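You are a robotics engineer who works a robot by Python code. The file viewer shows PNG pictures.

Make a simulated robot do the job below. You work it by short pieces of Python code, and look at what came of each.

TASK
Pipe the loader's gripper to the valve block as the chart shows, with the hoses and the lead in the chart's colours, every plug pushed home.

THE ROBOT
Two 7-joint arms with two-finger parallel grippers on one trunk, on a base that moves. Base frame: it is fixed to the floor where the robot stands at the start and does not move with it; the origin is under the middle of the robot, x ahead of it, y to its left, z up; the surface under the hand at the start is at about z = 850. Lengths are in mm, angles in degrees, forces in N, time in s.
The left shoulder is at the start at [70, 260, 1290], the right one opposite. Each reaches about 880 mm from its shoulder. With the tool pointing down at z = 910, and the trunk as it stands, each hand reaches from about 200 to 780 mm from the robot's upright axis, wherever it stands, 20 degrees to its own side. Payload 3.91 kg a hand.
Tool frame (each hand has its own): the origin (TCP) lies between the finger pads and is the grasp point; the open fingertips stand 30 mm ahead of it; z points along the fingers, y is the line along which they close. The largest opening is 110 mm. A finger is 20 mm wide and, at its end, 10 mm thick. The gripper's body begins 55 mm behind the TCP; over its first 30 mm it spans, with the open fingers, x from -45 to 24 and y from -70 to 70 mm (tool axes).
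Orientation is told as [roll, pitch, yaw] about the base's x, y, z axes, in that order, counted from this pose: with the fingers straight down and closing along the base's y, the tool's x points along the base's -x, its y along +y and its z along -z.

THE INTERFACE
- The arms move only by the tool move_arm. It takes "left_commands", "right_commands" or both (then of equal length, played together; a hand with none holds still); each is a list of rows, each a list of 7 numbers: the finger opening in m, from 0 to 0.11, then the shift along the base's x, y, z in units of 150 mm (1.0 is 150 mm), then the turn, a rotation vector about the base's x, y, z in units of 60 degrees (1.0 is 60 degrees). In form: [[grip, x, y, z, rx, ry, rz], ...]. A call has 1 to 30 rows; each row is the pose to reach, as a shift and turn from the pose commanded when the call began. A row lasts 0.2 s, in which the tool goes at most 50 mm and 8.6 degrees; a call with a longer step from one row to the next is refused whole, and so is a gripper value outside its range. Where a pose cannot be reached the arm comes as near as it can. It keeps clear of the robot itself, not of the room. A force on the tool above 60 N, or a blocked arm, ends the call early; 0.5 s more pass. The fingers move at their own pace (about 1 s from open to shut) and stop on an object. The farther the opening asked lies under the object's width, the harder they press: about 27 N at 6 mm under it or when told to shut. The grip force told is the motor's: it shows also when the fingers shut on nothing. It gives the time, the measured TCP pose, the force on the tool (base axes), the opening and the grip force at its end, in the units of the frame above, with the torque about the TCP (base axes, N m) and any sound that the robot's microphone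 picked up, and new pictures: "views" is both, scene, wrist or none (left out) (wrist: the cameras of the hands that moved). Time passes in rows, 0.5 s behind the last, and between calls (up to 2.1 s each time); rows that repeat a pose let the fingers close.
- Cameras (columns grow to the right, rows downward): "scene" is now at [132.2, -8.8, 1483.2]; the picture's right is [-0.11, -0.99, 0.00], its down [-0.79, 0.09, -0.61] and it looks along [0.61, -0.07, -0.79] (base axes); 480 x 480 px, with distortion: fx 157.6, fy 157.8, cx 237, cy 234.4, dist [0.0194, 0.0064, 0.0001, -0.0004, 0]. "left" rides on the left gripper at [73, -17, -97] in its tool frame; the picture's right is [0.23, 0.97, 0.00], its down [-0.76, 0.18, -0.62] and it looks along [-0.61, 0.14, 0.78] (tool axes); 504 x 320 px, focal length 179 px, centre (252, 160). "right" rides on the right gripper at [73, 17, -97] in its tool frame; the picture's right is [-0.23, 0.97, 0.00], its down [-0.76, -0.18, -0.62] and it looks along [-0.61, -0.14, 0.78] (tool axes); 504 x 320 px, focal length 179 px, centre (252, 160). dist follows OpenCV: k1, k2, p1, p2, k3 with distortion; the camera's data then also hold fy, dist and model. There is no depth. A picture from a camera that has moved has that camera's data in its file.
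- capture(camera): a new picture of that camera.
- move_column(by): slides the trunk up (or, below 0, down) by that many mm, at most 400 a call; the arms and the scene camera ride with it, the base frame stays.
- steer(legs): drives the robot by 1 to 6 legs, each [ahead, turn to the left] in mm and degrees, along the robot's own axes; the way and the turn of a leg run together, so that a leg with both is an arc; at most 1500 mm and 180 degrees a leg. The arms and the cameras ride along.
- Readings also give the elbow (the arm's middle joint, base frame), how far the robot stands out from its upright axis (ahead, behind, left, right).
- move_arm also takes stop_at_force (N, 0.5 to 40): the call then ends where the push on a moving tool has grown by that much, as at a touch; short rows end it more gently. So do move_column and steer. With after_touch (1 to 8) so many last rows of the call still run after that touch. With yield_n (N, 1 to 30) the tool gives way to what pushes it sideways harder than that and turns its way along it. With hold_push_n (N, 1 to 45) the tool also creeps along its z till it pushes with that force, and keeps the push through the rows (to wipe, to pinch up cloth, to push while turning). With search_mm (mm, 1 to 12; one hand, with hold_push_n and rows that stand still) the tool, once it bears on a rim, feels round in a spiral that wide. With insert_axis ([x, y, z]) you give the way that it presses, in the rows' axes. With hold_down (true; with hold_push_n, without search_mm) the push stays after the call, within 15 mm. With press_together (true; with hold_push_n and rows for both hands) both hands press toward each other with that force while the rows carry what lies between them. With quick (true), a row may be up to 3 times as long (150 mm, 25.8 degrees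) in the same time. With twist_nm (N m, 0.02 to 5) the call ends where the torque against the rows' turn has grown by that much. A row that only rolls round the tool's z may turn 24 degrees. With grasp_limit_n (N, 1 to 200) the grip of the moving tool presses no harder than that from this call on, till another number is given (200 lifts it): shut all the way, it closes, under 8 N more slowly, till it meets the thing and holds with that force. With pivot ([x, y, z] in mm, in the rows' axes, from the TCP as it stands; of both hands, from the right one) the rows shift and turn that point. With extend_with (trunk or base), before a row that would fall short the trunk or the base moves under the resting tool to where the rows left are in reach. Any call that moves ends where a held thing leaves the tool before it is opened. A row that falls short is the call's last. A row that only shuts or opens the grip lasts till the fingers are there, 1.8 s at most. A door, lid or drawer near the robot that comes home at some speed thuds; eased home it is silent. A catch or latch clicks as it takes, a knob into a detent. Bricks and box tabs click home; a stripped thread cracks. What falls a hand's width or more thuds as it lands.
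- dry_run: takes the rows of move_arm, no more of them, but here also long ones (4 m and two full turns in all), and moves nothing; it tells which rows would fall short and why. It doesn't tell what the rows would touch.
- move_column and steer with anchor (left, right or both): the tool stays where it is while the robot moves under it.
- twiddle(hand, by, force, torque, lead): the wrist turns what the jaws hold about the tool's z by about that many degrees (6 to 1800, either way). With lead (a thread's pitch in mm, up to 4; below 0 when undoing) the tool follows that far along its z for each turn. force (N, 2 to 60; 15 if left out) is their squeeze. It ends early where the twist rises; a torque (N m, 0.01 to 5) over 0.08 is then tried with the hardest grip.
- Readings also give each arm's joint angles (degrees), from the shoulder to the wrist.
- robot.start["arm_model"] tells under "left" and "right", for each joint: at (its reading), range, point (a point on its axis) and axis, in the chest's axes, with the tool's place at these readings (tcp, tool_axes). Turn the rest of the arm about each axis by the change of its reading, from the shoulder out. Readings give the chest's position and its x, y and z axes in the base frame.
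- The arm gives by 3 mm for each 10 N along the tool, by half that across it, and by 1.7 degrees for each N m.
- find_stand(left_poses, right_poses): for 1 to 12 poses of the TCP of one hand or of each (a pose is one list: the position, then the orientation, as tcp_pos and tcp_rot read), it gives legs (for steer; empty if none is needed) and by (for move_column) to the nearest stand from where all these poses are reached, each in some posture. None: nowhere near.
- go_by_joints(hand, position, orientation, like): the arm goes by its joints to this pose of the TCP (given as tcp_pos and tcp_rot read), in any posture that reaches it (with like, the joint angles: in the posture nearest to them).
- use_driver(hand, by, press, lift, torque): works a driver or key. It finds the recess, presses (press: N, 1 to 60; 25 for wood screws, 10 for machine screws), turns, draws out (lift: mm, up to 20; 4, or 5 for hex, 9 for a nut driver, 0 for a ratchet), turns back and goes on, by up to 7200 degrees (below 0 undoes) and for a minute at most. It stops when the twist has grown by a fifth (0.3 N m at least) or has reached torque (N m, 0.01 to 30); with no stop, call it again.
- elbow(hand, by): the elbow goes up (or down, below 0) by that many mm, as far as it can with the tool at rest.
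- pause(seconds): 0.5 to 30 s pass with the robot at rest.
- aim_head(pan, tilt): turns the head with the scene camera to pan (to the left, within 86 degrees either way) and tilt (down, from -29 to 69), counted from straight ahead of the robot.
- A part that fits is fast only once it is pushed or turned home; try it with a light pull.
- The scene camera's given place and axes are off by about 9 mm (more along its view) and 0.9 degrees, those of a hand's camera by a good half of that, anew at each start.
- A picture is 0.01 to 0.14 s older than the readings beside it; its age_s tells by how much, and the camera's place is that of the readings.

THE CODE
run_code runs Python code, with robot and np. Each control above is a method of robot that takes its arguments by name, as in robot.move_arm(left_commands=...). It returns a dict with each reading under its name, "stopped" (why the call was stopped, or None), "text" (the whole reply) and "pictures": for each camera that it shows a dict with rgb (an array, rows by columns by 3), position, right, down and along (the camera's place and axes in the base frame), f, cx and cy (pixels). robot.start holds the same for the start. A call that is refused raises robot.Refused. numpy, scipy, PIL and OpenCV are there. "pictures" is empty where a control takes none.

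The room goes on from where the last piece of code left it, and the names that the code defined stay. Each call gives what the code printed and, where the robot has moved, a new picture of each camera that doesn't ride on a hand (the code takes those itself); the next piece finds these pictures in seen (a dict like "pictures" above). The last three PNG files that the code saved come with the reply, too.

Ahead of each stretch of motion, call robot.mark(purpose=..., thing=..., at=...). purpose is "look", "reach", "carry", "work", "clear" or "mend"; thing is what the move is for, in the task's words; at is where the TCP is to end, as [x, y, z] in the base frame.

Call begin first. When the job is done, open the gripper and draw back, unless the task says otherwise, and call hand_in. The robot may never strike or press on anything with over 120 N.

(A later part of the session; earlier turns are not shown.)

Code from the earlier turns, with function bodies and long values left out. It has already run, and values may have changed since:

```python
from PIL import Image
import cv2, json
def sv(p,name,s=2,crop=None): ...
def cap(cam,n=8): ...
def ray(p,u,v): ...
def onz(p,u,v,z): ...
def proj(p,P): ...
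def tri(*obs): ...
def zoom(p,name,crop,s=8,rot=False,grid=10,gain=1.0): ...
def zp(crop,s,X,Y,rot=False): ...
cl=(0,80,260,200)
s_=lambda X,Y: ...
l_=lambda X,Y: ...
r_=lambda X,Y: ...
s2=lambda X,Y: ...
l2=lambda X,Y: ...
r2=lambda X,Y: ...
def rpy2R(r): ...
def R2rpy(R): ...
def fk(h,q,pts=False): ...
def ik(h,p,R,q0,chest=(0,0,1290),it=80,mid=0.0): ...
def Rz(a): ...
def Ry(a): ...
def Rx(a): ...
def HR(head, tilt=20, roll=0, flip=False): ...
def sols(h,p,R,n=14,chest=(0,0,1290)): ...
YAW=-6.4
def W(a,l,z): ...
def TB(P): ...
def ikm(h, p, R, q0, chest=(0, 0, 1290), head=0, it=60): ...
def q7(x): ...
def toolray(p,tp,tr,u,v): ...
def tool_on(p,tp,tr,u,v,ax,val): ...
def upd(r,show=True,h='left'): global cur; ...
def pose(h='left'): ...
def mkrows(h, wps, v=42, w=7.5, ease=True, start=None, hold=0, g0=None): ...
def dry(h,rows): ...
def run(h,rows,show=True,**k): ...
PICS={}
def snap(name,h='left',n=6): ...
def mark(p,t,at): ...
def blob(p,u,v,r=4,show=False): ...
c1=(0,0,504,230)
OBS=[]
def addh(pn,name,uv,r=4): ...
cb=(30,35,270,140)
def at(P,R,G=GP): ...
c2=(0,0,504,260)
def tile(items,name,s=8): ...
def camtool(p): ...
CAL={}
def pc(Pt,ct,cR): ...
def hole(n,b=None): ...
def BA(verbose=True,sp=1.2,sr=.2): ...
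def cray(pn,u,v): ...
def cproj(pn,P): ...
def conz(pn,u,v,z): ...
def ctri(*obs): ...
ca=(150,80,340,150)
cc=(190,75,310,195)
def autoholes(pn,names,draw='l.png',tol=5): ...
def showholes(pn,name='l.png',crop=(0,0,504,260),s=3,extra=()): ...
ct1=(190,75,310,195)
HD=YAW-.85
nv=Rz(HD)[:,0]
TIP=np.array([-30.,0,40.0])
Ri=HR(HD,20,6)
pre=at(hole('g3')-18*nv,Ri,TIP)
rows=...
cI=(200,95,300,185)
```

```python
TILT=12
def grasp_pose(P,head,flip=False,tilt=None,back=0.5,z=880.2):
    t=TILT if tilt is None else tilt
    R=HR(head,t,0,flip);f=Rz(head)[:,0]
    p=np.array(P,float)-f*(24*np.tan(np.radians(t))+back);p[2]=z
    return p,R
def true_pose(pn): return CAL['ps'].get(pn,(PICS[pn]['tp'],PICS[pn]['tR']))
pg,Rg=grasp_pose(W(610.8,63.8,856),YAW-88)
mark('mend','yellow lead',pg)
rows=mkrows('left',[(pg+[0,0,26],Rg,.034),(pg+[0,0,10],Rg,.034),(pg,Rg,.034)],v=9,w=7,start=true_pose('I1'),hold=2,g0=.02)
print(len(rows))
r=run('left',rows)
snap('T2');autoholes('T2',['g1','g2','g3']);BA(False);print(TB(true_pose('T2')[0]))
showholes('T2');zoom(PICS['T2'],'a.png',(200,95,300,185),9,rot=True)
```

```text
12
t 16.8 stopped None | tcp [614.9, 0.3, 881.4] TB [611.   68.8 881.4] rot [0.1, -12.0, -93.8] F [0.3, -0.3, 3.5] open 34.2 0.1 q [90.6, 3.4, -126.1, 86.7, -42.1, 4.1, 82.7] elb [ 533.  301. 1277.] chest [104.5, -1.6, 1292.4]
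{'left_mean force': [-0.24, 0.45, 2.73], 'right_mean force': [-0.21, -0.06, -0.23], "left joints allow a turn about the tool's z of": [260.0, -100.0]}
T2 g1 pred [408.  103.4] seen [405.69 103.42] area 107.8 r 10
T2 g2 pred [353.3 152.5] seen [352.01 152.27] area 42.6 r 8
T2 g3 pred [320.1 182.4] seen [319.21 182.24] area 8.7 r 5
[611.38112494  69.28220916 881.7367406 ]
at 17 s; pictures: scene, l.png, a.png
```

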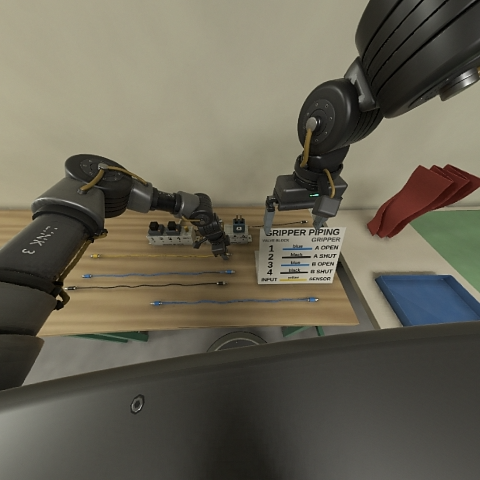

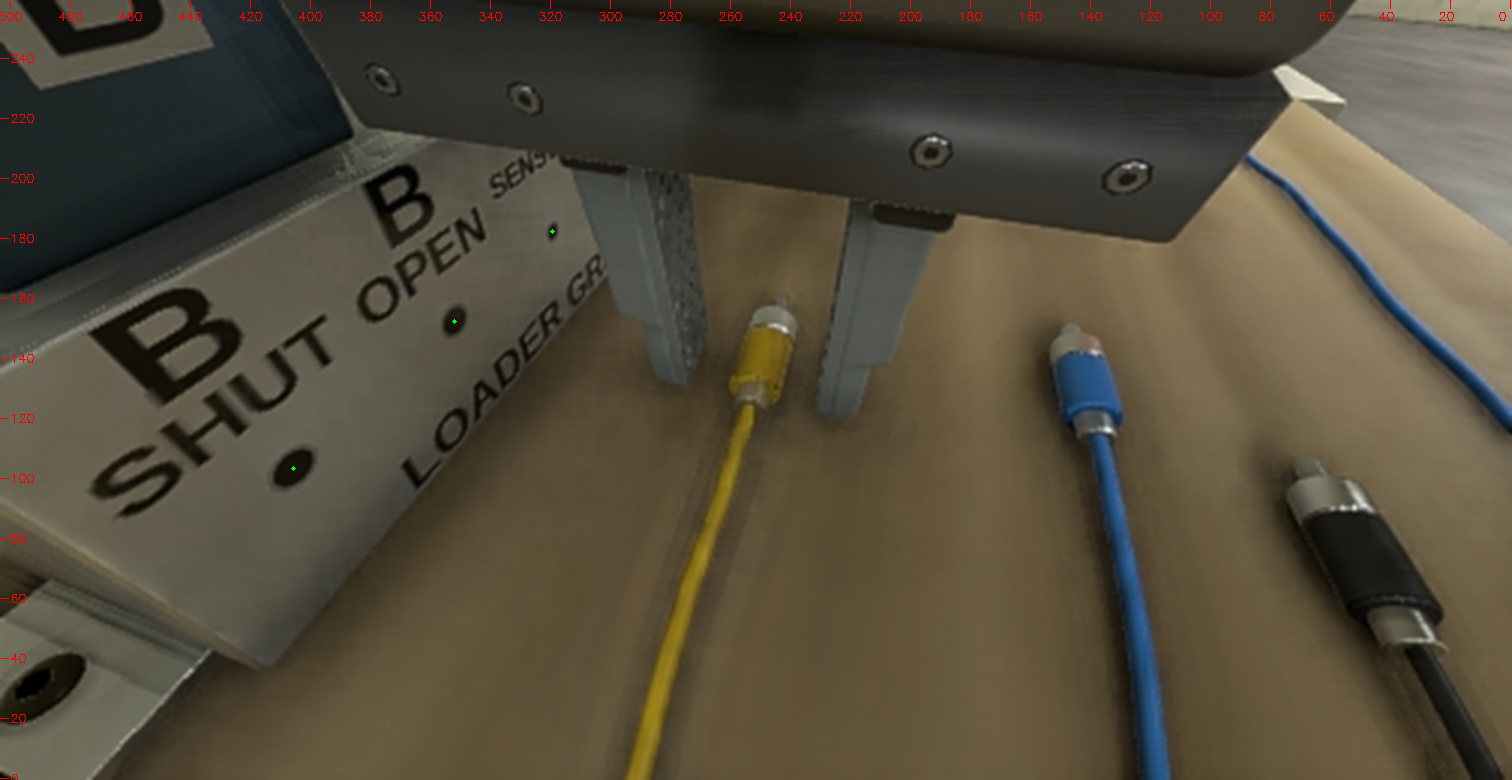

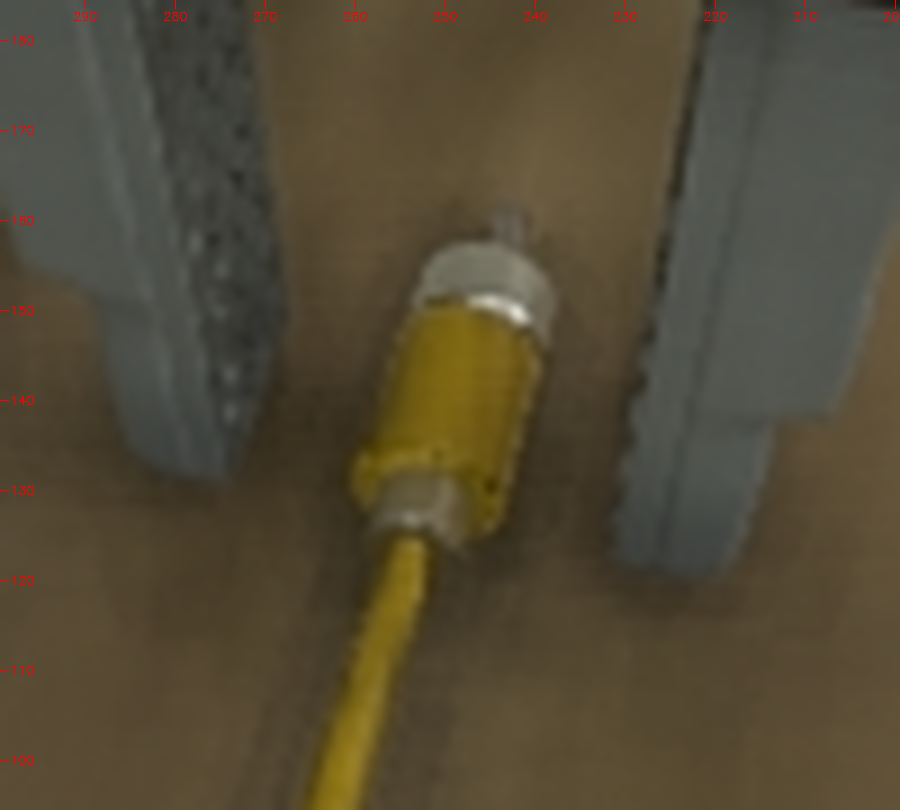

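```python
r=run('left',[[0.0,0,0,.5/150,0,0,0]]*2)
snap('G2')
mark('carry','yellow lead',at(hole('g3')+12*nv,Ri,TIP))
r=run('left',[[0.0,0,0,z/150,0,0,0] for z in (3,9,16,21,23)])
snap('G3')
tile([(PICS['G2'],(215,100,285,175)),(PICS['G3'],(215,100,285,175))],'a.png',10)
```

```text
t 18.0 stopped None | tcp [615.2, 0.6, 881.9] TB [611.3  69.2 881.9] rot [0.1, -12.0, -93.8] F [-0.7, -0.1, 0.6] open 12.0 27.3 q [90.6, 3.5, -126.1, 87.0, -42.1, 3.9, 82.7] elb [ 531.  306. 1278.] chest [104.7, -1.7, 1292.3]
{"left joints allow a turn about the tool's z of": [260.0, -100.0]}
t 19.5 stopped None | tcp [614.3, 0.3, 901.6] TB [610.4  68.8 901.6] rot [0.1, -12.0, -93.8] F [-0.1, -0.1, 0.2] open 12.0 26.8 q [93.6, 3.7, -126.1, 89.4, -42.2, 5.1, 84.8] elb [ 535.  307. 1297.] chest [105.5, -2.1, 1291.9]
{"left joints allow a turn about the tool's z of": [260.0, -100.0]}
at 19 s; pictures: scene, t.png, a.png
```

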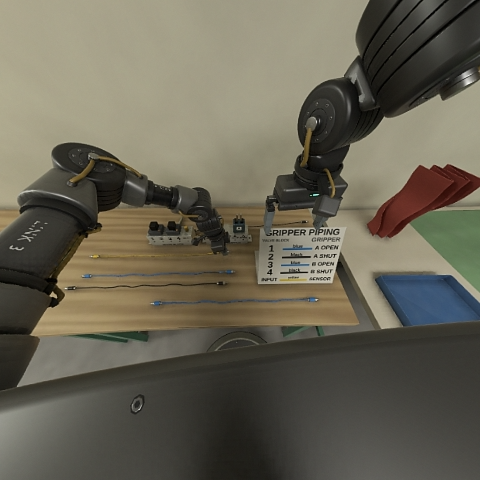

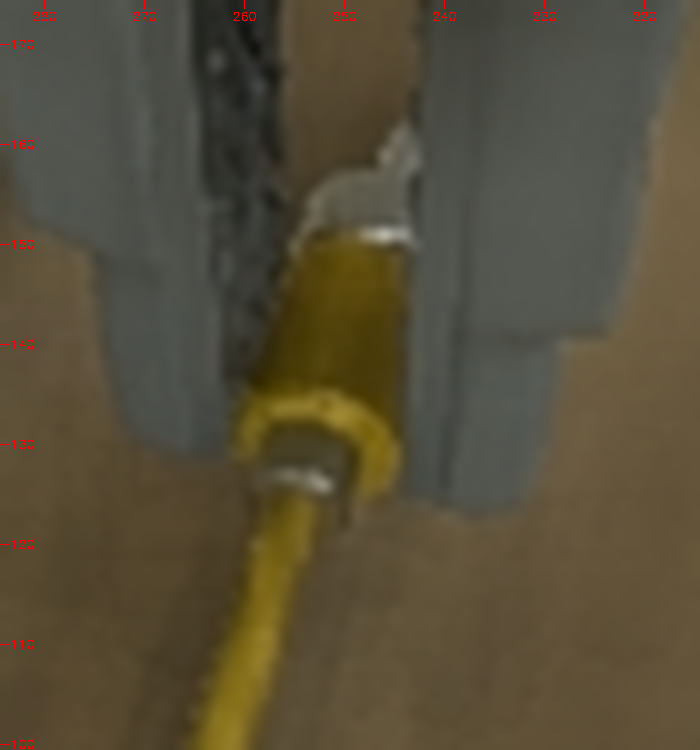

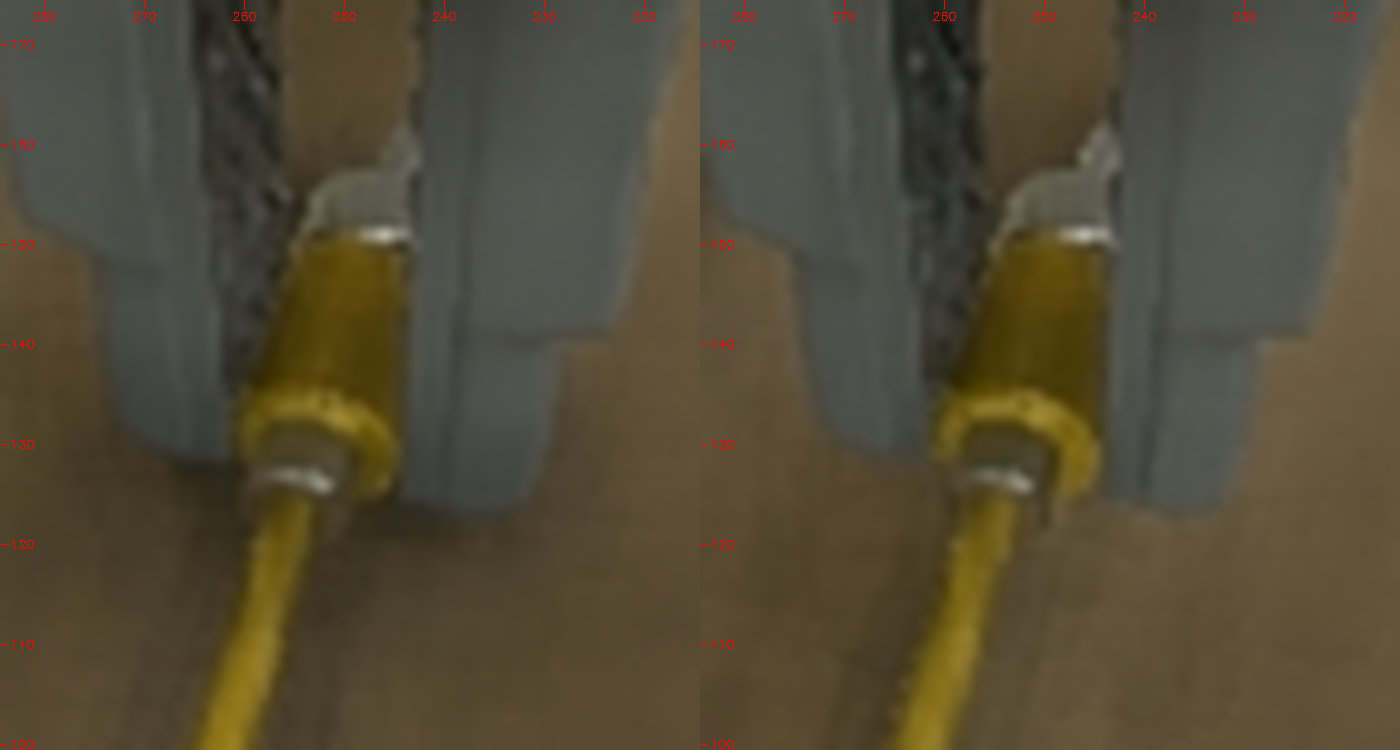

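```python
def tipfrom(pn,uv,zax):
    tp,tR=true_pose(pn);P=conz(pn,*uv,zax);return tR.T@(P-tp),P
print(tipfrom('T2',zp(cI,9,511,208,True),856.2),tipfrom('T2',zp(cI,9,430,498,True),856.2))
TIP,_=tipfrom('T2',zp(cI,9,511,208,True),856.2);TIP[1]=0;TIP[2]+=.2
print(pc(TIP,CAL['ct'],CAL['cR']))
Ri=HR(HD,TILT,6)
pre=at(hole('g3')-18*nv,Ri,TIP)
rows=mkrows('left',[(at(W(612,59,886),HR(HD-45,TILT,3)),HR(HD-45,TILT,3),0),(pre,Ri,0)],w=5)
dry('left',rows)
r=run('left',rows)
snap('I2');autoholes('I2',['g1','g2','g4','g5'])
showholes('I2',extra=[cproj('I2',hole('g3')),pc(TIP,CAL['ct'],CAL['cR'])])
zoom(PICS['I2'],'a.png',(200,95,300,195),9,rot=True)
```

```text
(array([-30.87508775,  -0.27909232,  32.63079157]), array([612.61732385, -36.16186286, 856.2       ])) (array([ 9.37902471, -0.81495287, 24.11645878]), array([614.80758799,   4.928006  , 856.2       ]))
[243.01652362 161.30775353]
20 rows: every row is in reach
t 23.9 stopped None | tcp [622.2, -9.3, 906.8] TB [619.4  60.1 906.8] rot [-6.0, -12.2, -6.2] F [0.4, 0.0, -0.8] open 12.0 27.0 q [86.4, 3.9, -111.7, 91.0, -60.3, -15.0, 170.8] elb [ 528.  300. 1257.] chest [105.2, -1.5, 1294.0]
{"left joints allow a turn about the tool's z of": [360.0, -10.0]}
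I2 g1 pred [309.9 189.2] seen [311.74 189.  ] area 16.9 r 6
I2 g2 pred [275.  180.3] seen [271.97 183.53] area 21.3 r 6
I2 g4 pred [201.8 161.6] seen [204.32 161.96] area 19.8 r 6
I2 g5 pred [163.5 151.9] seen [166.22 152.38] area 20.7 r 6
at 24 s; pictures: scene, l.png, a.png
```

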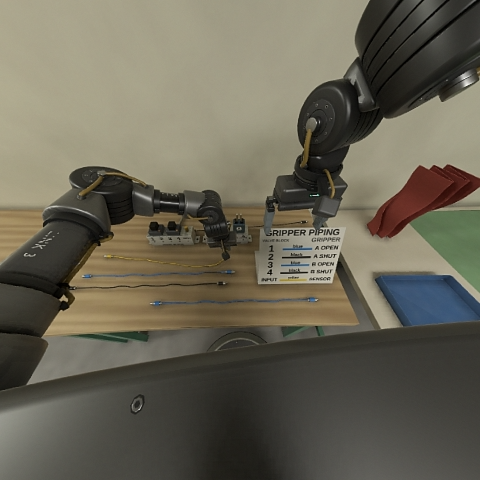

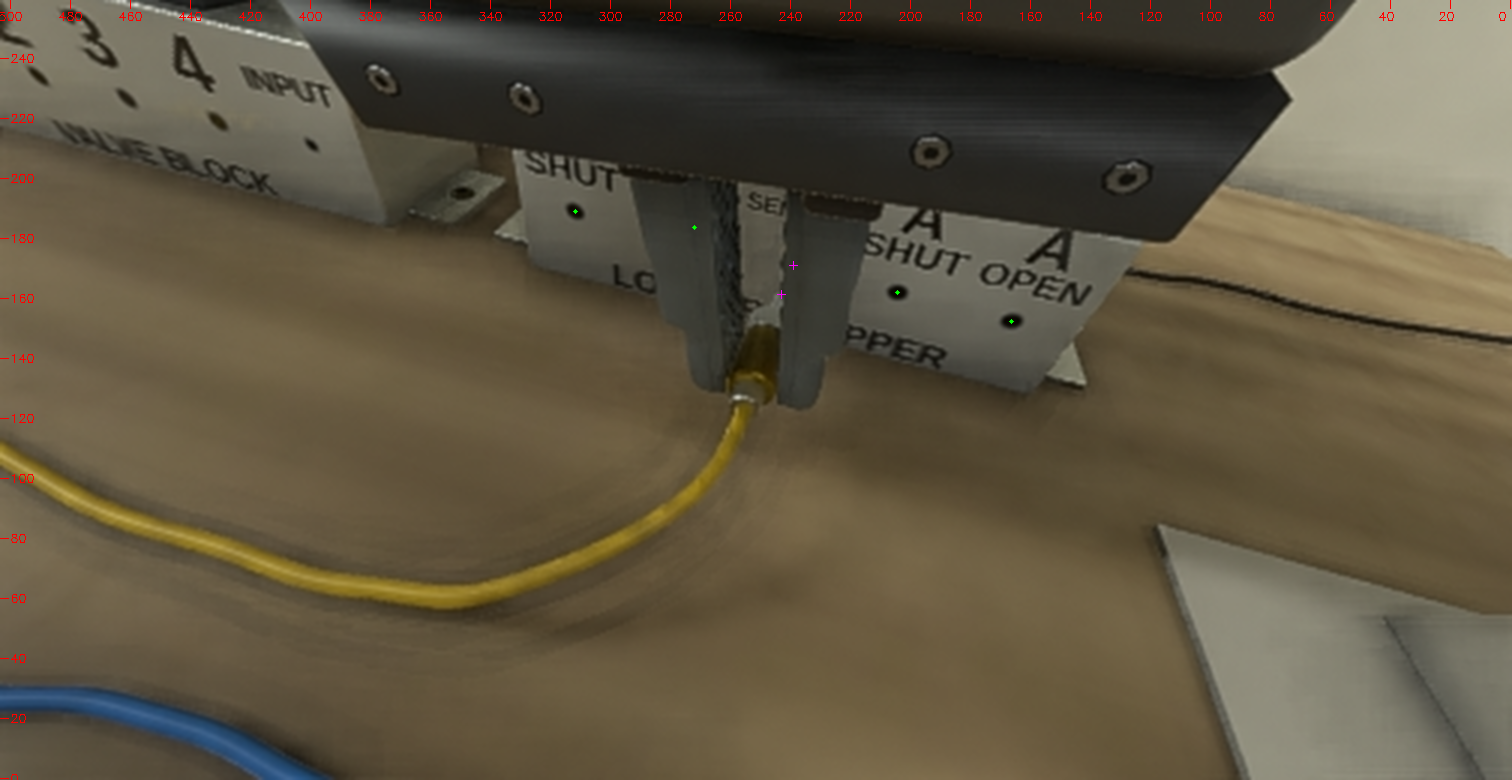

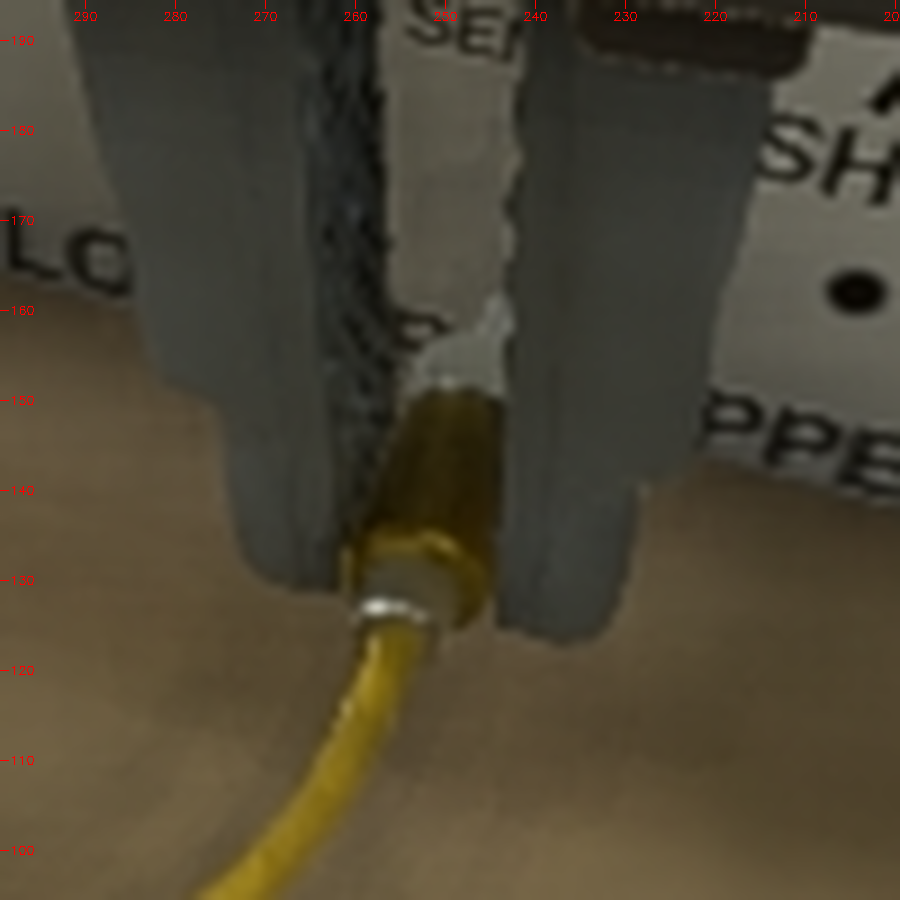

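```python
def drop(pn,*ns): OBS[:]=[o for o in OBS if not(o[0]==pn and o[1] in ns)]
drop('I2','g2');autoholes('I2',['I','4','3']);BA()
HD=YAW+(CAL['blk'][3]+CAL['blk'][7])/2;nv=Rz(HD)[:,0];mv=Rz(HD)[:,1]
def err(pn,n,tip):
    tp,tR=true_pose(pn);d=hole(n)-(tp+tR@tip);return np.array([d@nv,d@mv,d[2]])
e=err('I2','g3',TIP);print('err',e.round(2),HD)
def insrows(e,depths,g=0.0,rv=np.zeros(3)):
    rows=[]
    for i,s in enumerate(depths):
        k=min(1,(i+1)/2)
        d=nv*(e[0]+s)+k*(mv*e[1]+np.array([0,0,e[2]]))
        rows.append([g,*(d/150).tolist(),*(k*rv/60).tolist()])
    return rows
mark('work','yellow lead',at(hole('g3')+12*nv,Ri,TIP))
r=run('left',insrows(e,[-13,-8,-5,-3,-1.5,0,1.5,3,4.5,6,7.5,9,10.5,12,13.5,15,16]),stop_at_force=5);print(r['text'][-400:])
snap('I3');autoholes('I3',['g4','g5','I','4']);BA(False);print('err',err('I3','g3',TIP).round(2))
showholes('I3');zoom(PICS['I3'],'a.png',(200,95,300,195),9,rot=True)
```

```text
I2 I pred [398.5 211.6] seen [399.54 211.08] area 7.0 r 4
I2 4 pred [429.9 219.5] seen [430.74 218.88] area 16.0 r 6
I2 3 pred [460.6 227.3] seen [461.16 226.61] area 15.3 r 6
mount [ 3.63  1.44 -3.71 -0.09 -0.03  0.13] [0.48 0.45 1.08 0.12 0.14 0.18] blk [ 6.7850e+02  3.1673e+02  8.8068e+02 -7.3000e-01  6.7469e+02  5.6130e+01
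  8.8084e+02 -8.4000e-01  3.9050e+01] [1.   0.68 1.23 0.22 0.65 0.76 1.2  0.19 0.12] fg [-0.95 -0.78] rms 0.47
  G1 [-0.1  1.6 -0.2] [-0.05  0.01  0.05]
  I1 [-0.3 -0.8  0.2] [ 0.01 -0.   -0.04]
  I2 [-0.4 -1.6  0.9] [ 0.06 -0.02 -0.06]
  L0 [-0.2 -0.6  0.3] [-0.12  0.01 -0.12]
  L1 [ 0.4 -1.4 -0.6] [ 0.04 -0.03 -0.  ]
  T1 [ 1.3  0.2 -0.5] [-0.02  0.01  0.05]
  T2 [0.4 0.8 0.3] [ 0.06 -0.02 -0.01]
  V1 [-1.6  0.2 -0.5] [ 0.13  0.07 -0.01]
  V2 [0.4 1.8 0.2] [-0.03 -0.01  0.01]
err [18.57  1.2  -1.43] -7.184536713680428
t 27.2 stopped stopped in row 14 (left hand): the force on the tool changed by as much as was asked; the commanded pose now lies on the row's line, as far along as the tool got | tcp [648.1, -11.8, 906.9] TB [645.4  60.5 906.9] rot [-6.0, -12.2, -6.2] F [-0.4, 0.1, -1.0] open 12.0 26.9 q [86.1, 3.2, -111.4, 84.7, -59.4, -12.3, 165.8] elb [ 529.  296. 1255.] chest [105.1, -1.5, 1294.0]
{"left joints allow a turn about the tool's z of": [350.0, -10.0], 'stopped in row 14 (left hand)': "the force on the tool changed by as much as was asked; the commanded pose now lies on the row's line, as far along as the tool got"}
37.0]
robot x, y, heading: [103.3, -3.6, -2.0]
stands out: [577.0, 284.0, 329.0, 468.0]
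chest position: [105.1, -1.5, 1294.0]
chest axes: [[0.9994, -0.0333, -0.0001], [0.0333, 0.9994, 0.0], [0.0001, 0.0, 1.0]]
head pan, tilt: [-6.2, 52.4]
stopped in row 14 (left hand): the force on the tool changed by as much as was asked; the commanded pose now lies on the row's line, as far along as the tool got
I3 g4 pred [201.9 144.4] seen [203.37 145.55] area 24.4 r 6
I3 g5 pred [158.9 133.2] seen [160.49 134.44] area 26.7 r 7
I3 I pred [419.7 201.1] seen [420.71 201.55] area 8.0 r 5
I3 4 pred [454.2 210.1] seen [455.11 210.41] area 17.6 r 6
err [-7.35  0.26 -0.24]
at 27 s; pictures: scene, l.png, a.png
```

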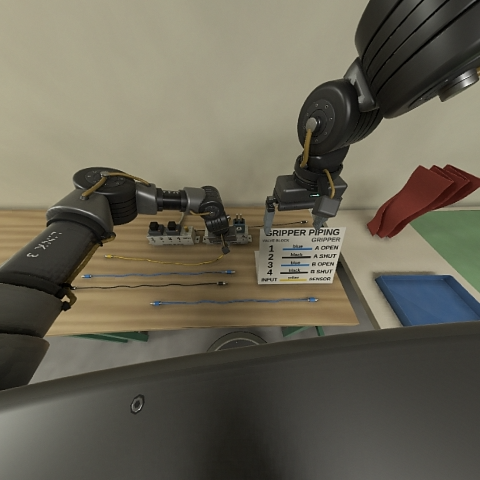

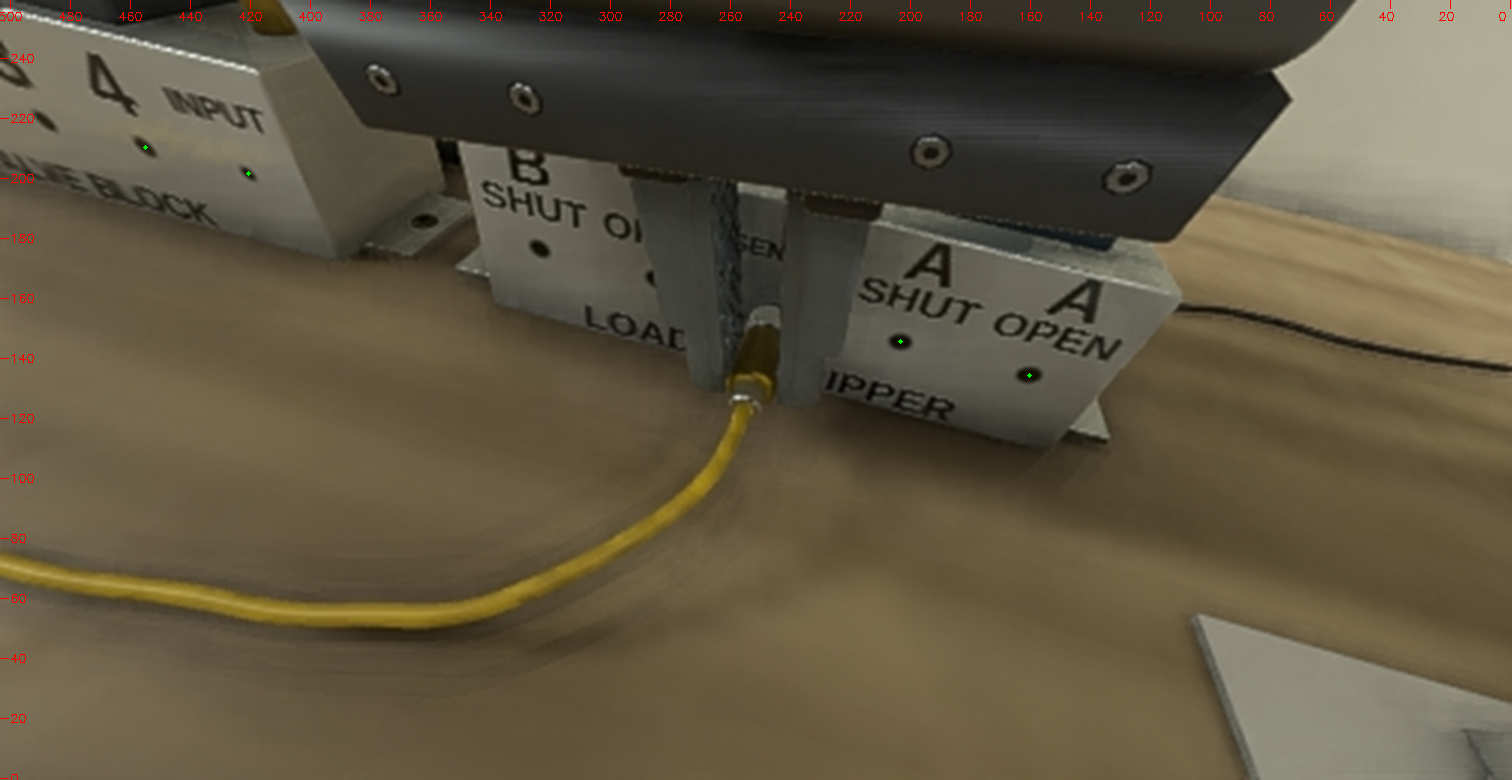

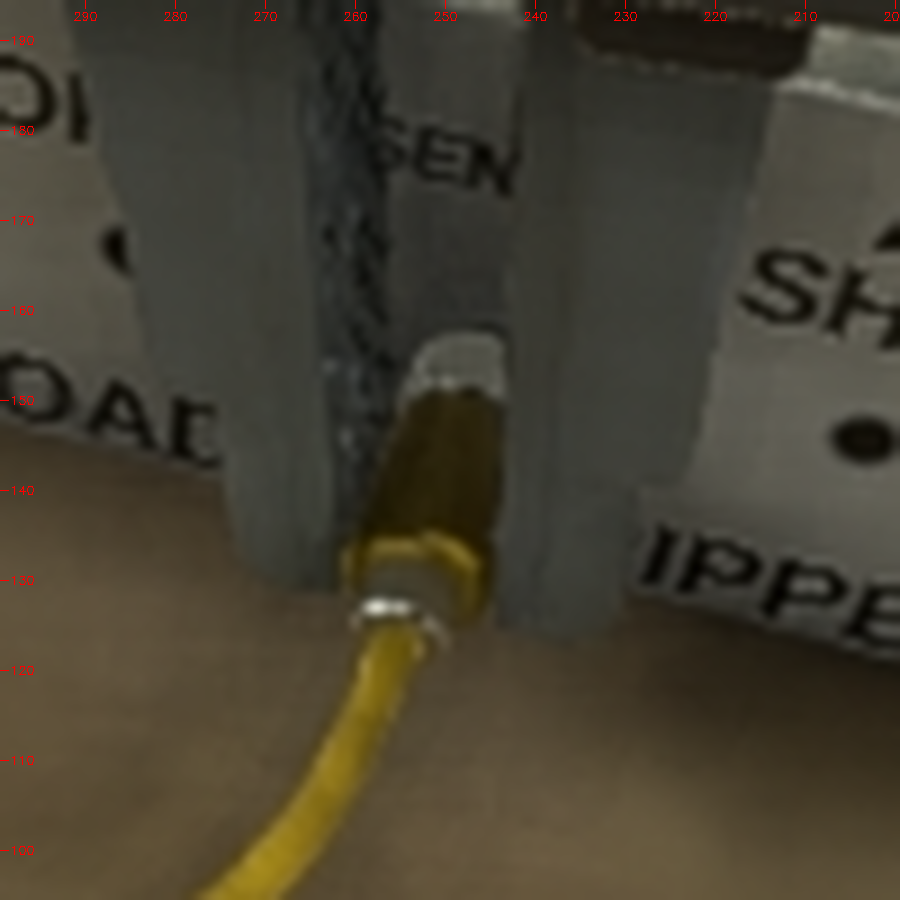

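```python
r=run('left',insrows(np.zeros(3),[1.5,3,4,5,6,7,8,9,10,11,12]),stop_at_force=18);print(r['text'][-500:])
snap('I4');autoholes('I4',['g1','g4','g5','I','4']);BA(False);print('err',err('I4','g3',TIP).round(2))
tile([(PICS['I3'],(215,100,285,185)),(PICS['I4'],(215,100,285,185))],'a.png',10)
```

```text
t 29.8 stopped None | tcp [654.5, -11.9, 906.7] TB [651.7  61.1 906.7] rot [-6.1, -11.4, -6.5] F [-12.8, 3.5, 0.7] open 12.0 26.5 q [84.6, 3.2, -108.2, 81.6, -61.9, -11.8, 162.6] elb [ 530.  295. 1246.] chest [102.8, -0.5, 1290.2]
{"left joints allow a turn about the tool's z of": [350.0, -20.0], 'heard': 'snap'}
g: 110.0
right_gripper_force: 0.0
right_joint angles: [134.5, 26.1, -99.5, 135.1, -67.2, 35.0, -157.1]
right_elbow: [417.9, -411.2, 1536.2]
left joints allow a turn about the tool's z of: [350.0, -20.0]
trunk travel left (down, up): [-803.0, 137.0]
robot x, y, heading: [103.2, -3.6, -2.0]
stands out: [584.0, 284.0, 328.0, 468.0]
chest position: [102.8, -0.5, 1290.2]
chest axes: [[0.9994, -0.0332, 0.0016], [0.0332, 0.9994, -0.0004], [-0.0016, 0.0005, 1.0]]
head pan, tilt: [-6.2, 52.4]
heard: snap
I4 g1 pred [325.8 172.7] seen [327.11 172.77] area 20.5 r 6
I4 g4 pred [201.6 140.5] seen [203.64 140.93] area 24.4 r 7
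I4 g5 pred [157.4 129. ] seen [159.48 129.51] area 27.8 r 7
I4 I pred [426.7 198.8] seen [426.86 198.46] area 8.5 r 5
I4 4 pred [462.4 208. ] seen [462.05 207.54] area 18.4 r 6
err [-13.61   0.41   0.03]
at 30 s; pictures: scene, t.png, a.png
```

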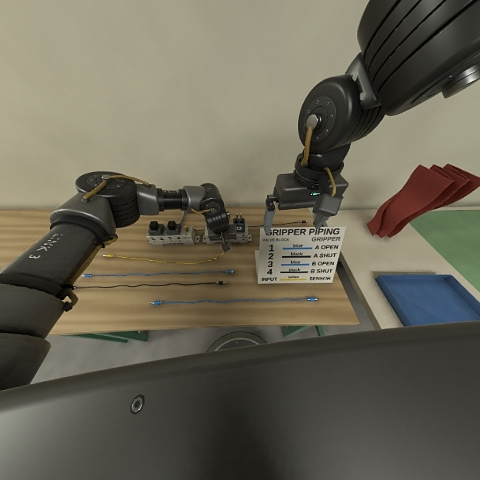

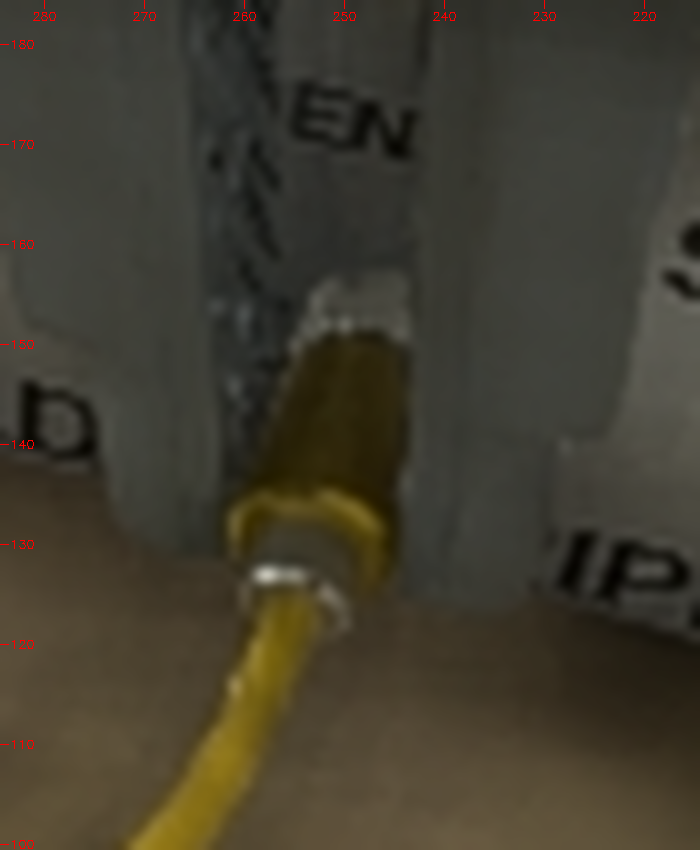

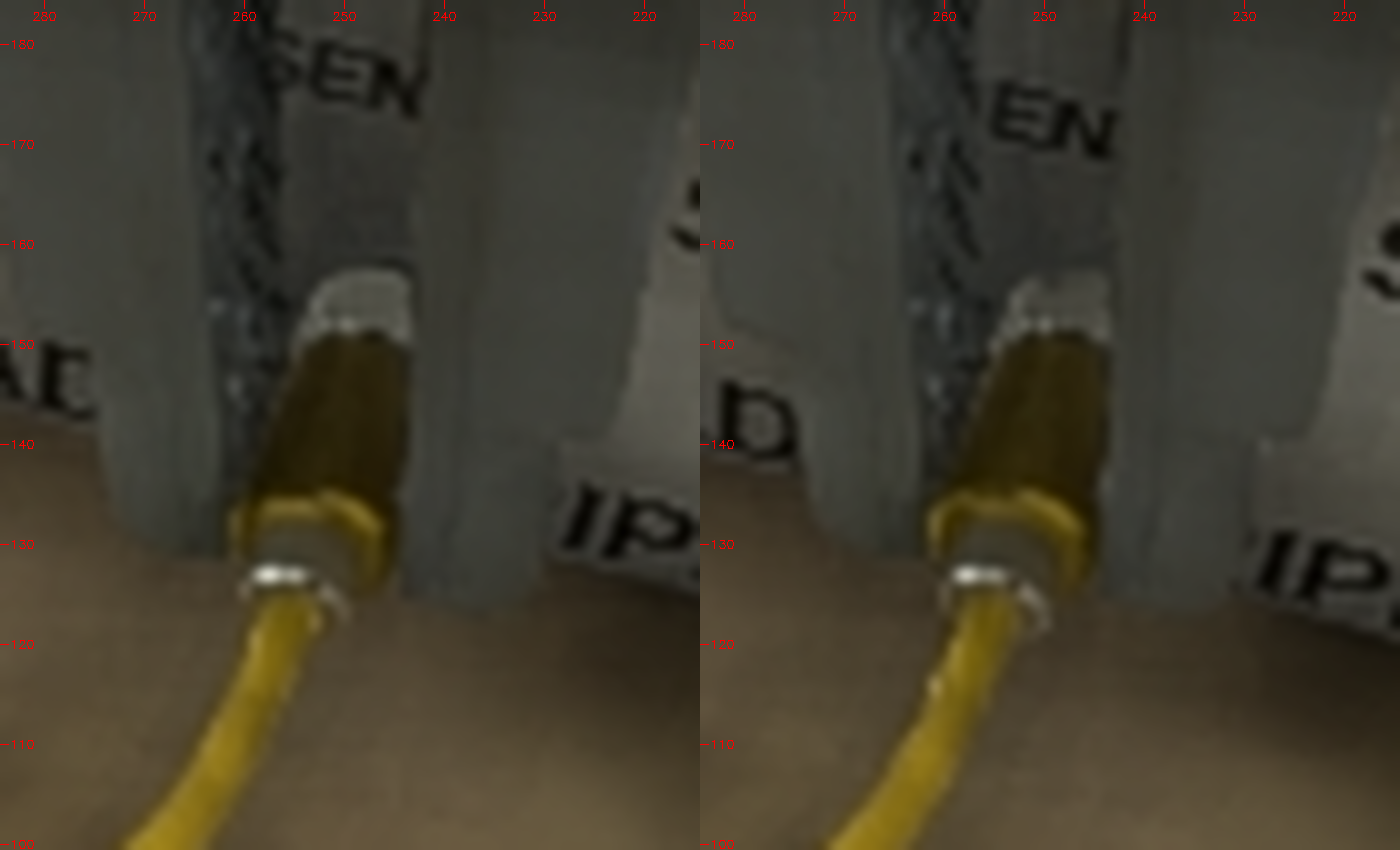

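```python
r=run('left',insrows(np.zeros(3),[-3,-6,-7.5,-7.5,-7.5]))
snap('I5');autoholes('I5',['g1','g4','g5','I','4']);BA(False);print('err',err('I5','g3',TIP).round(2))
S2=cap('scene');zoom(S2,'s.png',(60,200,340,320),5,grid=20)
```

```text
t 30.8 stopped None | tcp [654.1, -11.9, 906.3] TB [651.4  61.1 906.3] rot [-6.0, -12.1, -6.2] F [1.8, 0.1, -0.6] open 12.0 26.6 q [84.5, 3.6, -108.0, 82.9, -62.0, -13.3, 163.4] elb [ 532.  298. 1248.] chest [105.1, -1.9, 1290.7]
{'left_mean force': [0.98, 0.19, 0.01], 'right_mean force': [0.15, -0.05, 0.0], "left joints allow a turn about the tool's z of": [350.0, -20.0]}
I5 g1 pred [325.7 173. ] seen [327.04 172.99] area 21.2 r 6
I5 g4 pred [201.8 140.6] seen [203.65 140.91] area 24.5 r 7
I5 g5 pred [157.4 129. ] seen [159.48 129.37] area 27.7 r 7
I5 I pred [425.4 199. ] seen [426.62 198.89] area 8.3 r 5
I5 4 pred [460.6 208.2] seen [461.74 207.96] area 18.2 r 6
err [-13.8    0.43   0.15]
at 31 s; pictures: scene, s.png
```

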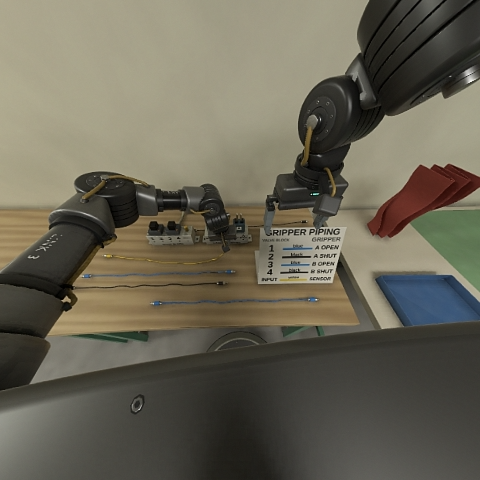

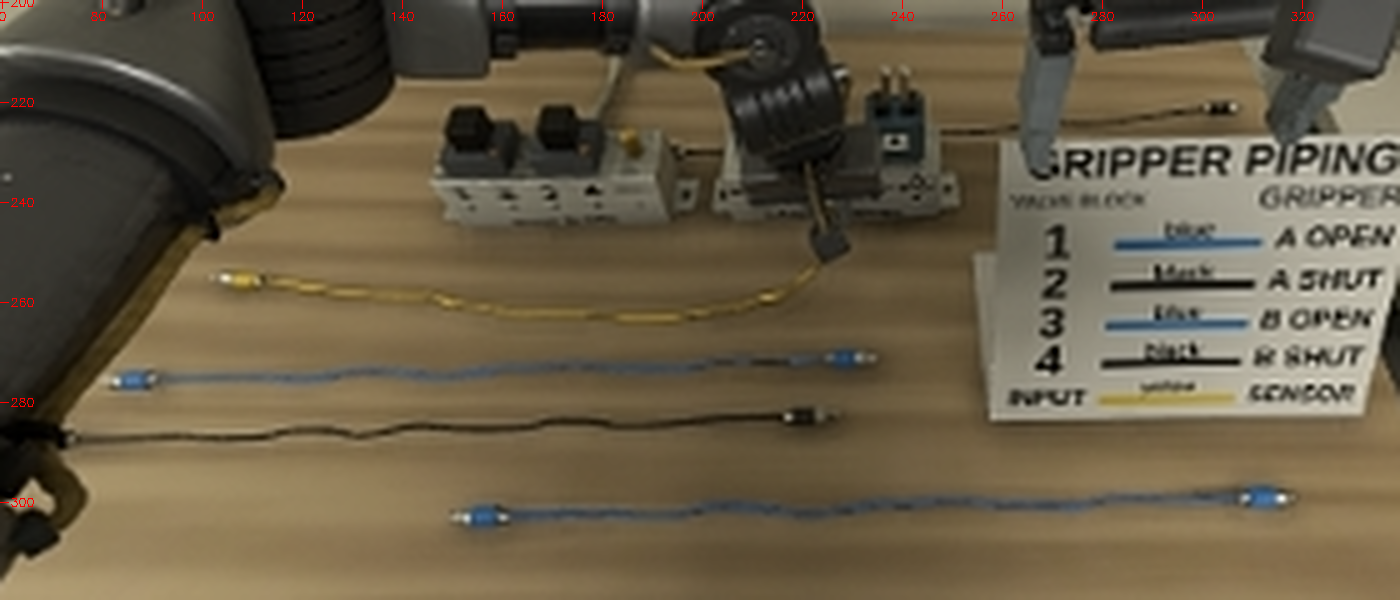

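```python
r=run('left',insrows(np.zeros(3),[-2.2,-2.2,-2.2]))
zoom(PICS['I1'],'a.png',(130,10,200,90),10,rot=True)
tile([(PICS['V2'],(125,65,165,120)),(PICS['T2'],(120,105,160,160)),(PICS['V2'],(30,0,95,80)),(PICS['T2'],(12,35,82,115))],'b.png',7)
```

```text
t 31.5 stopped None | tcp [653.6, -13.1, 907.3] TB [651.   59.8 907.3] rot [-6.2, -12.5, -6.0] F [8.0, -1.7, -1.4] open 12.0 26.7 q [84.5, 3.8, -108.0, 83.6, -61.9, -14.0, 163.8] elb [ 528.  299. 1243.] chest [106.5, -1.9, 1291.2]
{'left_mean force': [7.68, -1.54, 0.43], 'right_mean force': [0.1, 0.04, 0.16], "left joints allow a turn about the tool's z of": [350.0, -10.0]}
at 32 s; pictures: scene, a.png, t.png, b.png
```

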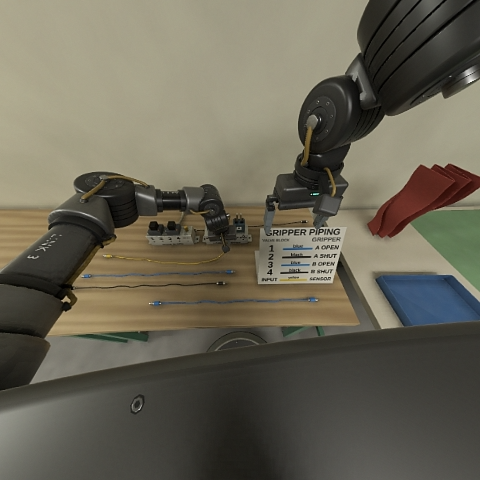

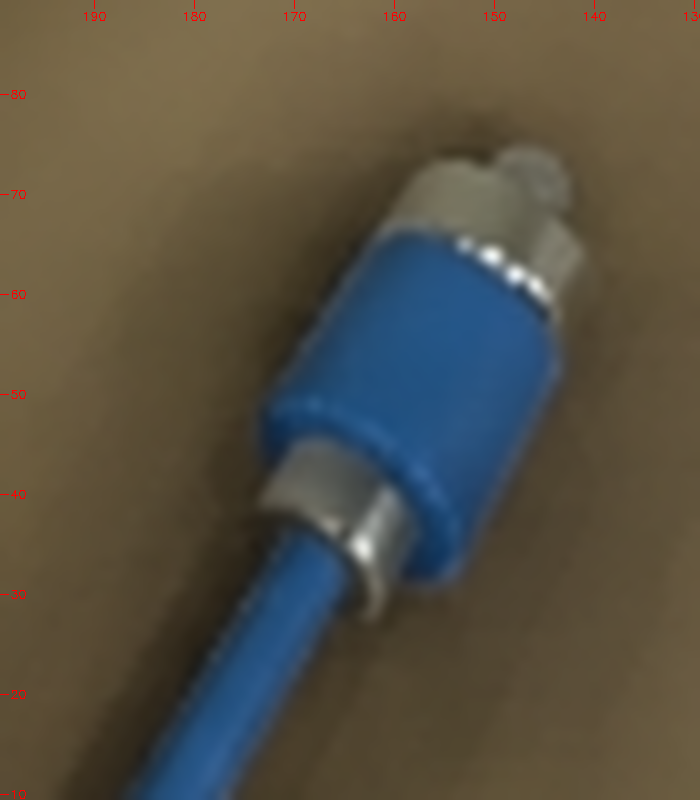

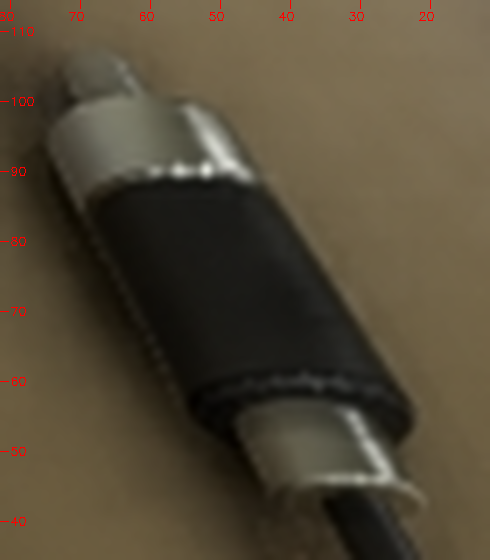

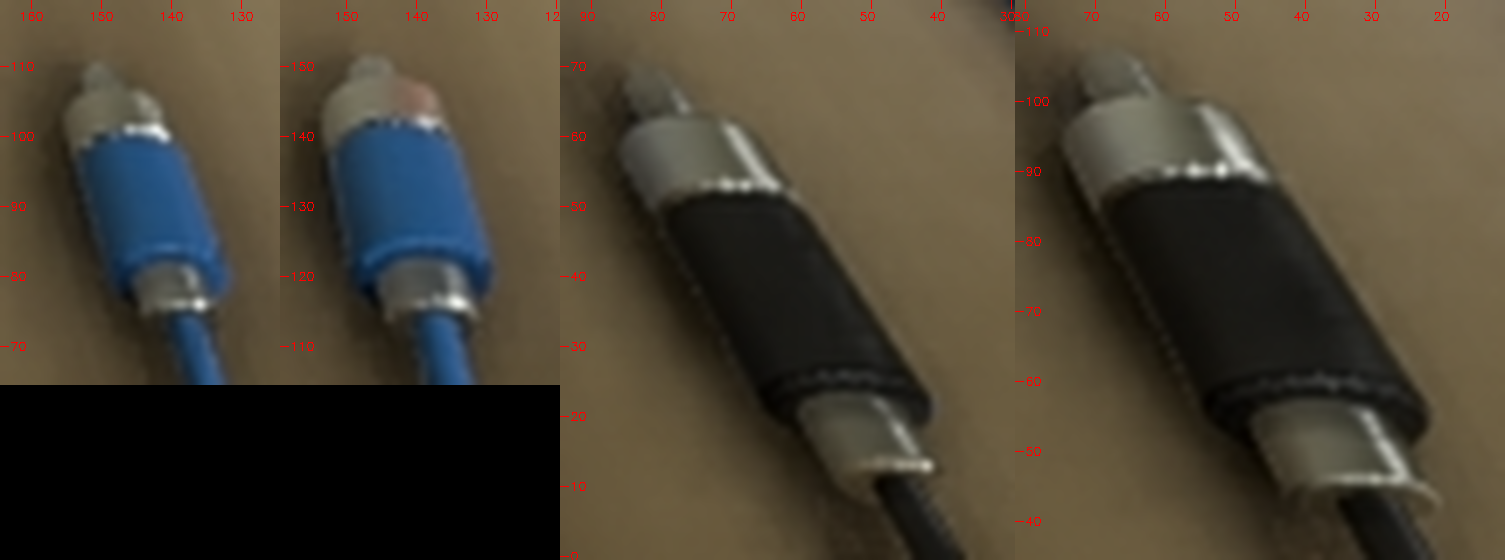

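```python
cA=(130,10,200,90);cB=(125,65,165,120);cC=(120,105,160,160)
for nm,(p1,p2,p3) in {'tip':((532,180),(98,75),(92,68)),'rear':((362,490),(170,277),(141,275)),'ferr':((318,555),(182,322),(156,322))}.items():
    P,e=ctri(('I1',*zp(cA,10,*p1,True)),('V2',*zp(cB,7,*p2,True)),('T2',*zp(cC,7,*p3,True)));print(nm,TB(P).round(1),e)
th=np.linspace(0,2*np.pi,24,endpoint=False)
def pcs(Pt):
    d=(Pt-CAL['ct'])@CAL['cR'];return np.c_[d[:,0]/d[:,2]*179.1+251.5,d[:,1]/d[:,2]*179.1+159.5]
def cyl(pn,C,ax,s0,s1,r):
    tp,tR=true_pose(pn);u=np.cross(ax,[0,0,1.]);u/=np.linalg.norm(u);w=np.cross(ax,u)
    ring=r*(np.outer(np.cos(th),u)+np.outer(np.sin(th),w))
    return pcs((np.vstack([C+ax*s0+ring,C+ax*s1+ring])-tp)@tR)
def fillm(pts,crop,ss=4):
    m=np.zeros(((crop[3]-crop[1])*ss,(crop[2]-crop[0])*ss),np.uint8)
    cv2.fillConvexPoly(m,cv2.convexHull((((pts-crop[:2]+.5)*ss-.5)*16).round().astype(np.int32)),255,cv2.LINE_AA,4)
    return cv2.resize(m,None,fx=1/ss,fy=1/ss,interpolation=cv2.INTER_AREA)/255.
def colmask(p,col):
    im=p['rgb'].astype(float);R_,G_,B_=im[...,0],im[...,1],im[...,2]
    if col=='blue': return np.clip(((B_-R_)/(B_+R_+10)-.0)/.25,0,1)
    if col=='yellow': return np.clip(((R_-B_)/(B_+R_+10)-.42)/.18,0,1)
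    return np.clip((58-im.max(2))/20,0,1)
from scipy.optimize import minimize
MOD={'blue':dict(L=22.,r=7.,tip=33,z=857.),'black':dict(L=22.,r=7.,tip=33,z=857.),'yellow':dict(L=20.,r=6.3,tip=32.2,z=856.3)}
def fitplug(pns,col,C0,head0,free=(),verbose=True):
    m0=MOD[col];data=[]
    for pn in pns:
        ax=Rz(head0)[:,0];pts=cyl(pn,np.array([C0[0],C0[1],m0['z']]),ax,-m0['L']/2-6,m0['L']/2+6,m0['r']+5)
        crop=np.r_[np.maximum(pts.min(0)-2,0),np.minimum(pts.max(0)+3,(504,320))].astype(int)
        data.append((pn,crop,colmask(PICS[pn],col)[crop[1]:crop[3],crop[0]:crop[2]]))
    def unp(x):
        m=dict(m0)
        for i,k in enumerate(free): m[k]=m0[k]+x[3+i]
        return np.array([C0[0]+x[0],C0[1]+x[1],m['z']]),head0+2*x[2],m
    def f(x):
        C,h,m=unp(x);ax=Rz(h)[:,0];e=0
        for pn,crop,mk in data:
            a=fillm(cyl(pn,C,ax,-m['L']/2,m['L']/2,m['r']),crop);b=fillm(cyl(pn,C,ax,-m['L']/2-6,-m['L']/2,m['r']*.68),crop)
            hz=fillm(cyl(pn,C,ax,-m['L']/2-25,-m['L']/2-5,3.5),crop)
            e+=(((a*(1-b)-mk)**2)*(1-hz)).sum()/max(mk.sum(),1)
        return e
    n=3+len(free);x=np.zeros(n)
    for sc in(2.5,.7):
        x=minimize(f,x,method='Nelder-Mead',options=dict(initial_simplex=x+np.vstack([np.zeros(n),sc*np.eye(n)]),xatol=.03,fatol=1e-4,maxfev=500)).x
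    C,h,m=unp(x)
    if verbose: print(col,TB(C).round(1),'head',round(h,1),{k:round(v,2) for k,v in m.items()},'cost',round(f(x)/len(pns),3))
    return C,h,m
def showplug(pn,C,h,col,name='a.png',s=8,pad=22,ax=None):
    m=MOD[col];ax=Rz(h)[:,0] if ax is None else ax
    parts=[cyl(pn,C,ax,-m['L']/2,m['L']/2,m['r']),cyl(pn,C,ax,m['tip']-13.5,m['tip'],2.7 if col!='yellow' else 1.7)]
    al=np.vstack(parts);crop=tuple(np.r_[np.maximum(al.min(0)-pad,0),np.minimum(al.max(0)+pad,(504,320))].astype(int))
    zoom(PICS[pn],name,crop,s,rot=True,gain=1.25);im=np.array(Image.open(name))
    for pts in parts:
        q=((np.array(crop[2:])-pts-.5)*s).astype(np.int32);cv2.polylines(im,[cv2.convexHull(q)],True,(0,255,0),1)
    Image.fromarray(im).save(name);return im
def hcat(ims,name):
    Hh=max(i.shape[0] for i in ims);Image.fromarray(np.hstack([np.pad(i,((0,Hh-i.shape[0]),(0,4),(0,0))) for i in ims])).save(name)
Cb,hb,mb=fitplug(['I1','V2','T2','G1'],'blue',W(526,45,857),YAW-90,('L','r','z'))
Ck,hk,mk=fitplug(['V2','T2','G1'],'black',W(478,79,857),YAW-90,('L','r','z'))
Cy,hy,my=fitplug(['I1','T2'],'yellow',W(610.5,64,857),YAW-88,('L','r','z'))
hcat([showplug('I1',Cb,hb,'blue','/tmp/x.png',6),showplug('T2',Ck,hk,'black','/tmp/x.png',5),showplug('I1',Cy,hy,'yellow','/tmp/x.png',6)],'a.png')
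```

```text
tip [524.9  22.7 856.9] [array([-0.3,  1. ]), array([-0. , -0.4]), array([-0.1, -0.5])]
rear [525.   57.2 856.6] [array([-0.1,  0.7]), array([ 0.4, -0.1]), array([-0.7, -0.4])]
ferr [525.3  64.  857. ] [array([-0.1,  0.5]), array([-0. , -0.1]), array([-0.1, -0.3])]
blue [525.   49.4 856.9] head -97.9 {'L': np.float64(19.51), 'r': np.float64(6.44), 'tip': 33, 'z': np.float64(856.86)} cost 0.036
black [478.1  83.1 855.8] head -91.4 {'L': np.float64(18.21), 'r': np.float64(7.66), 'tip': 33, 'z': np.float64(855.83)} cost 0.133
yellow [611.4  65.  855.8] head -94.4 {'L': np.float64(17.03), 'r': np.float64(5.94), 'tip': 32.2, 'z': np.float64(855.78)} cost 0.022
at 32 s; pictures: x.png, a.png
```

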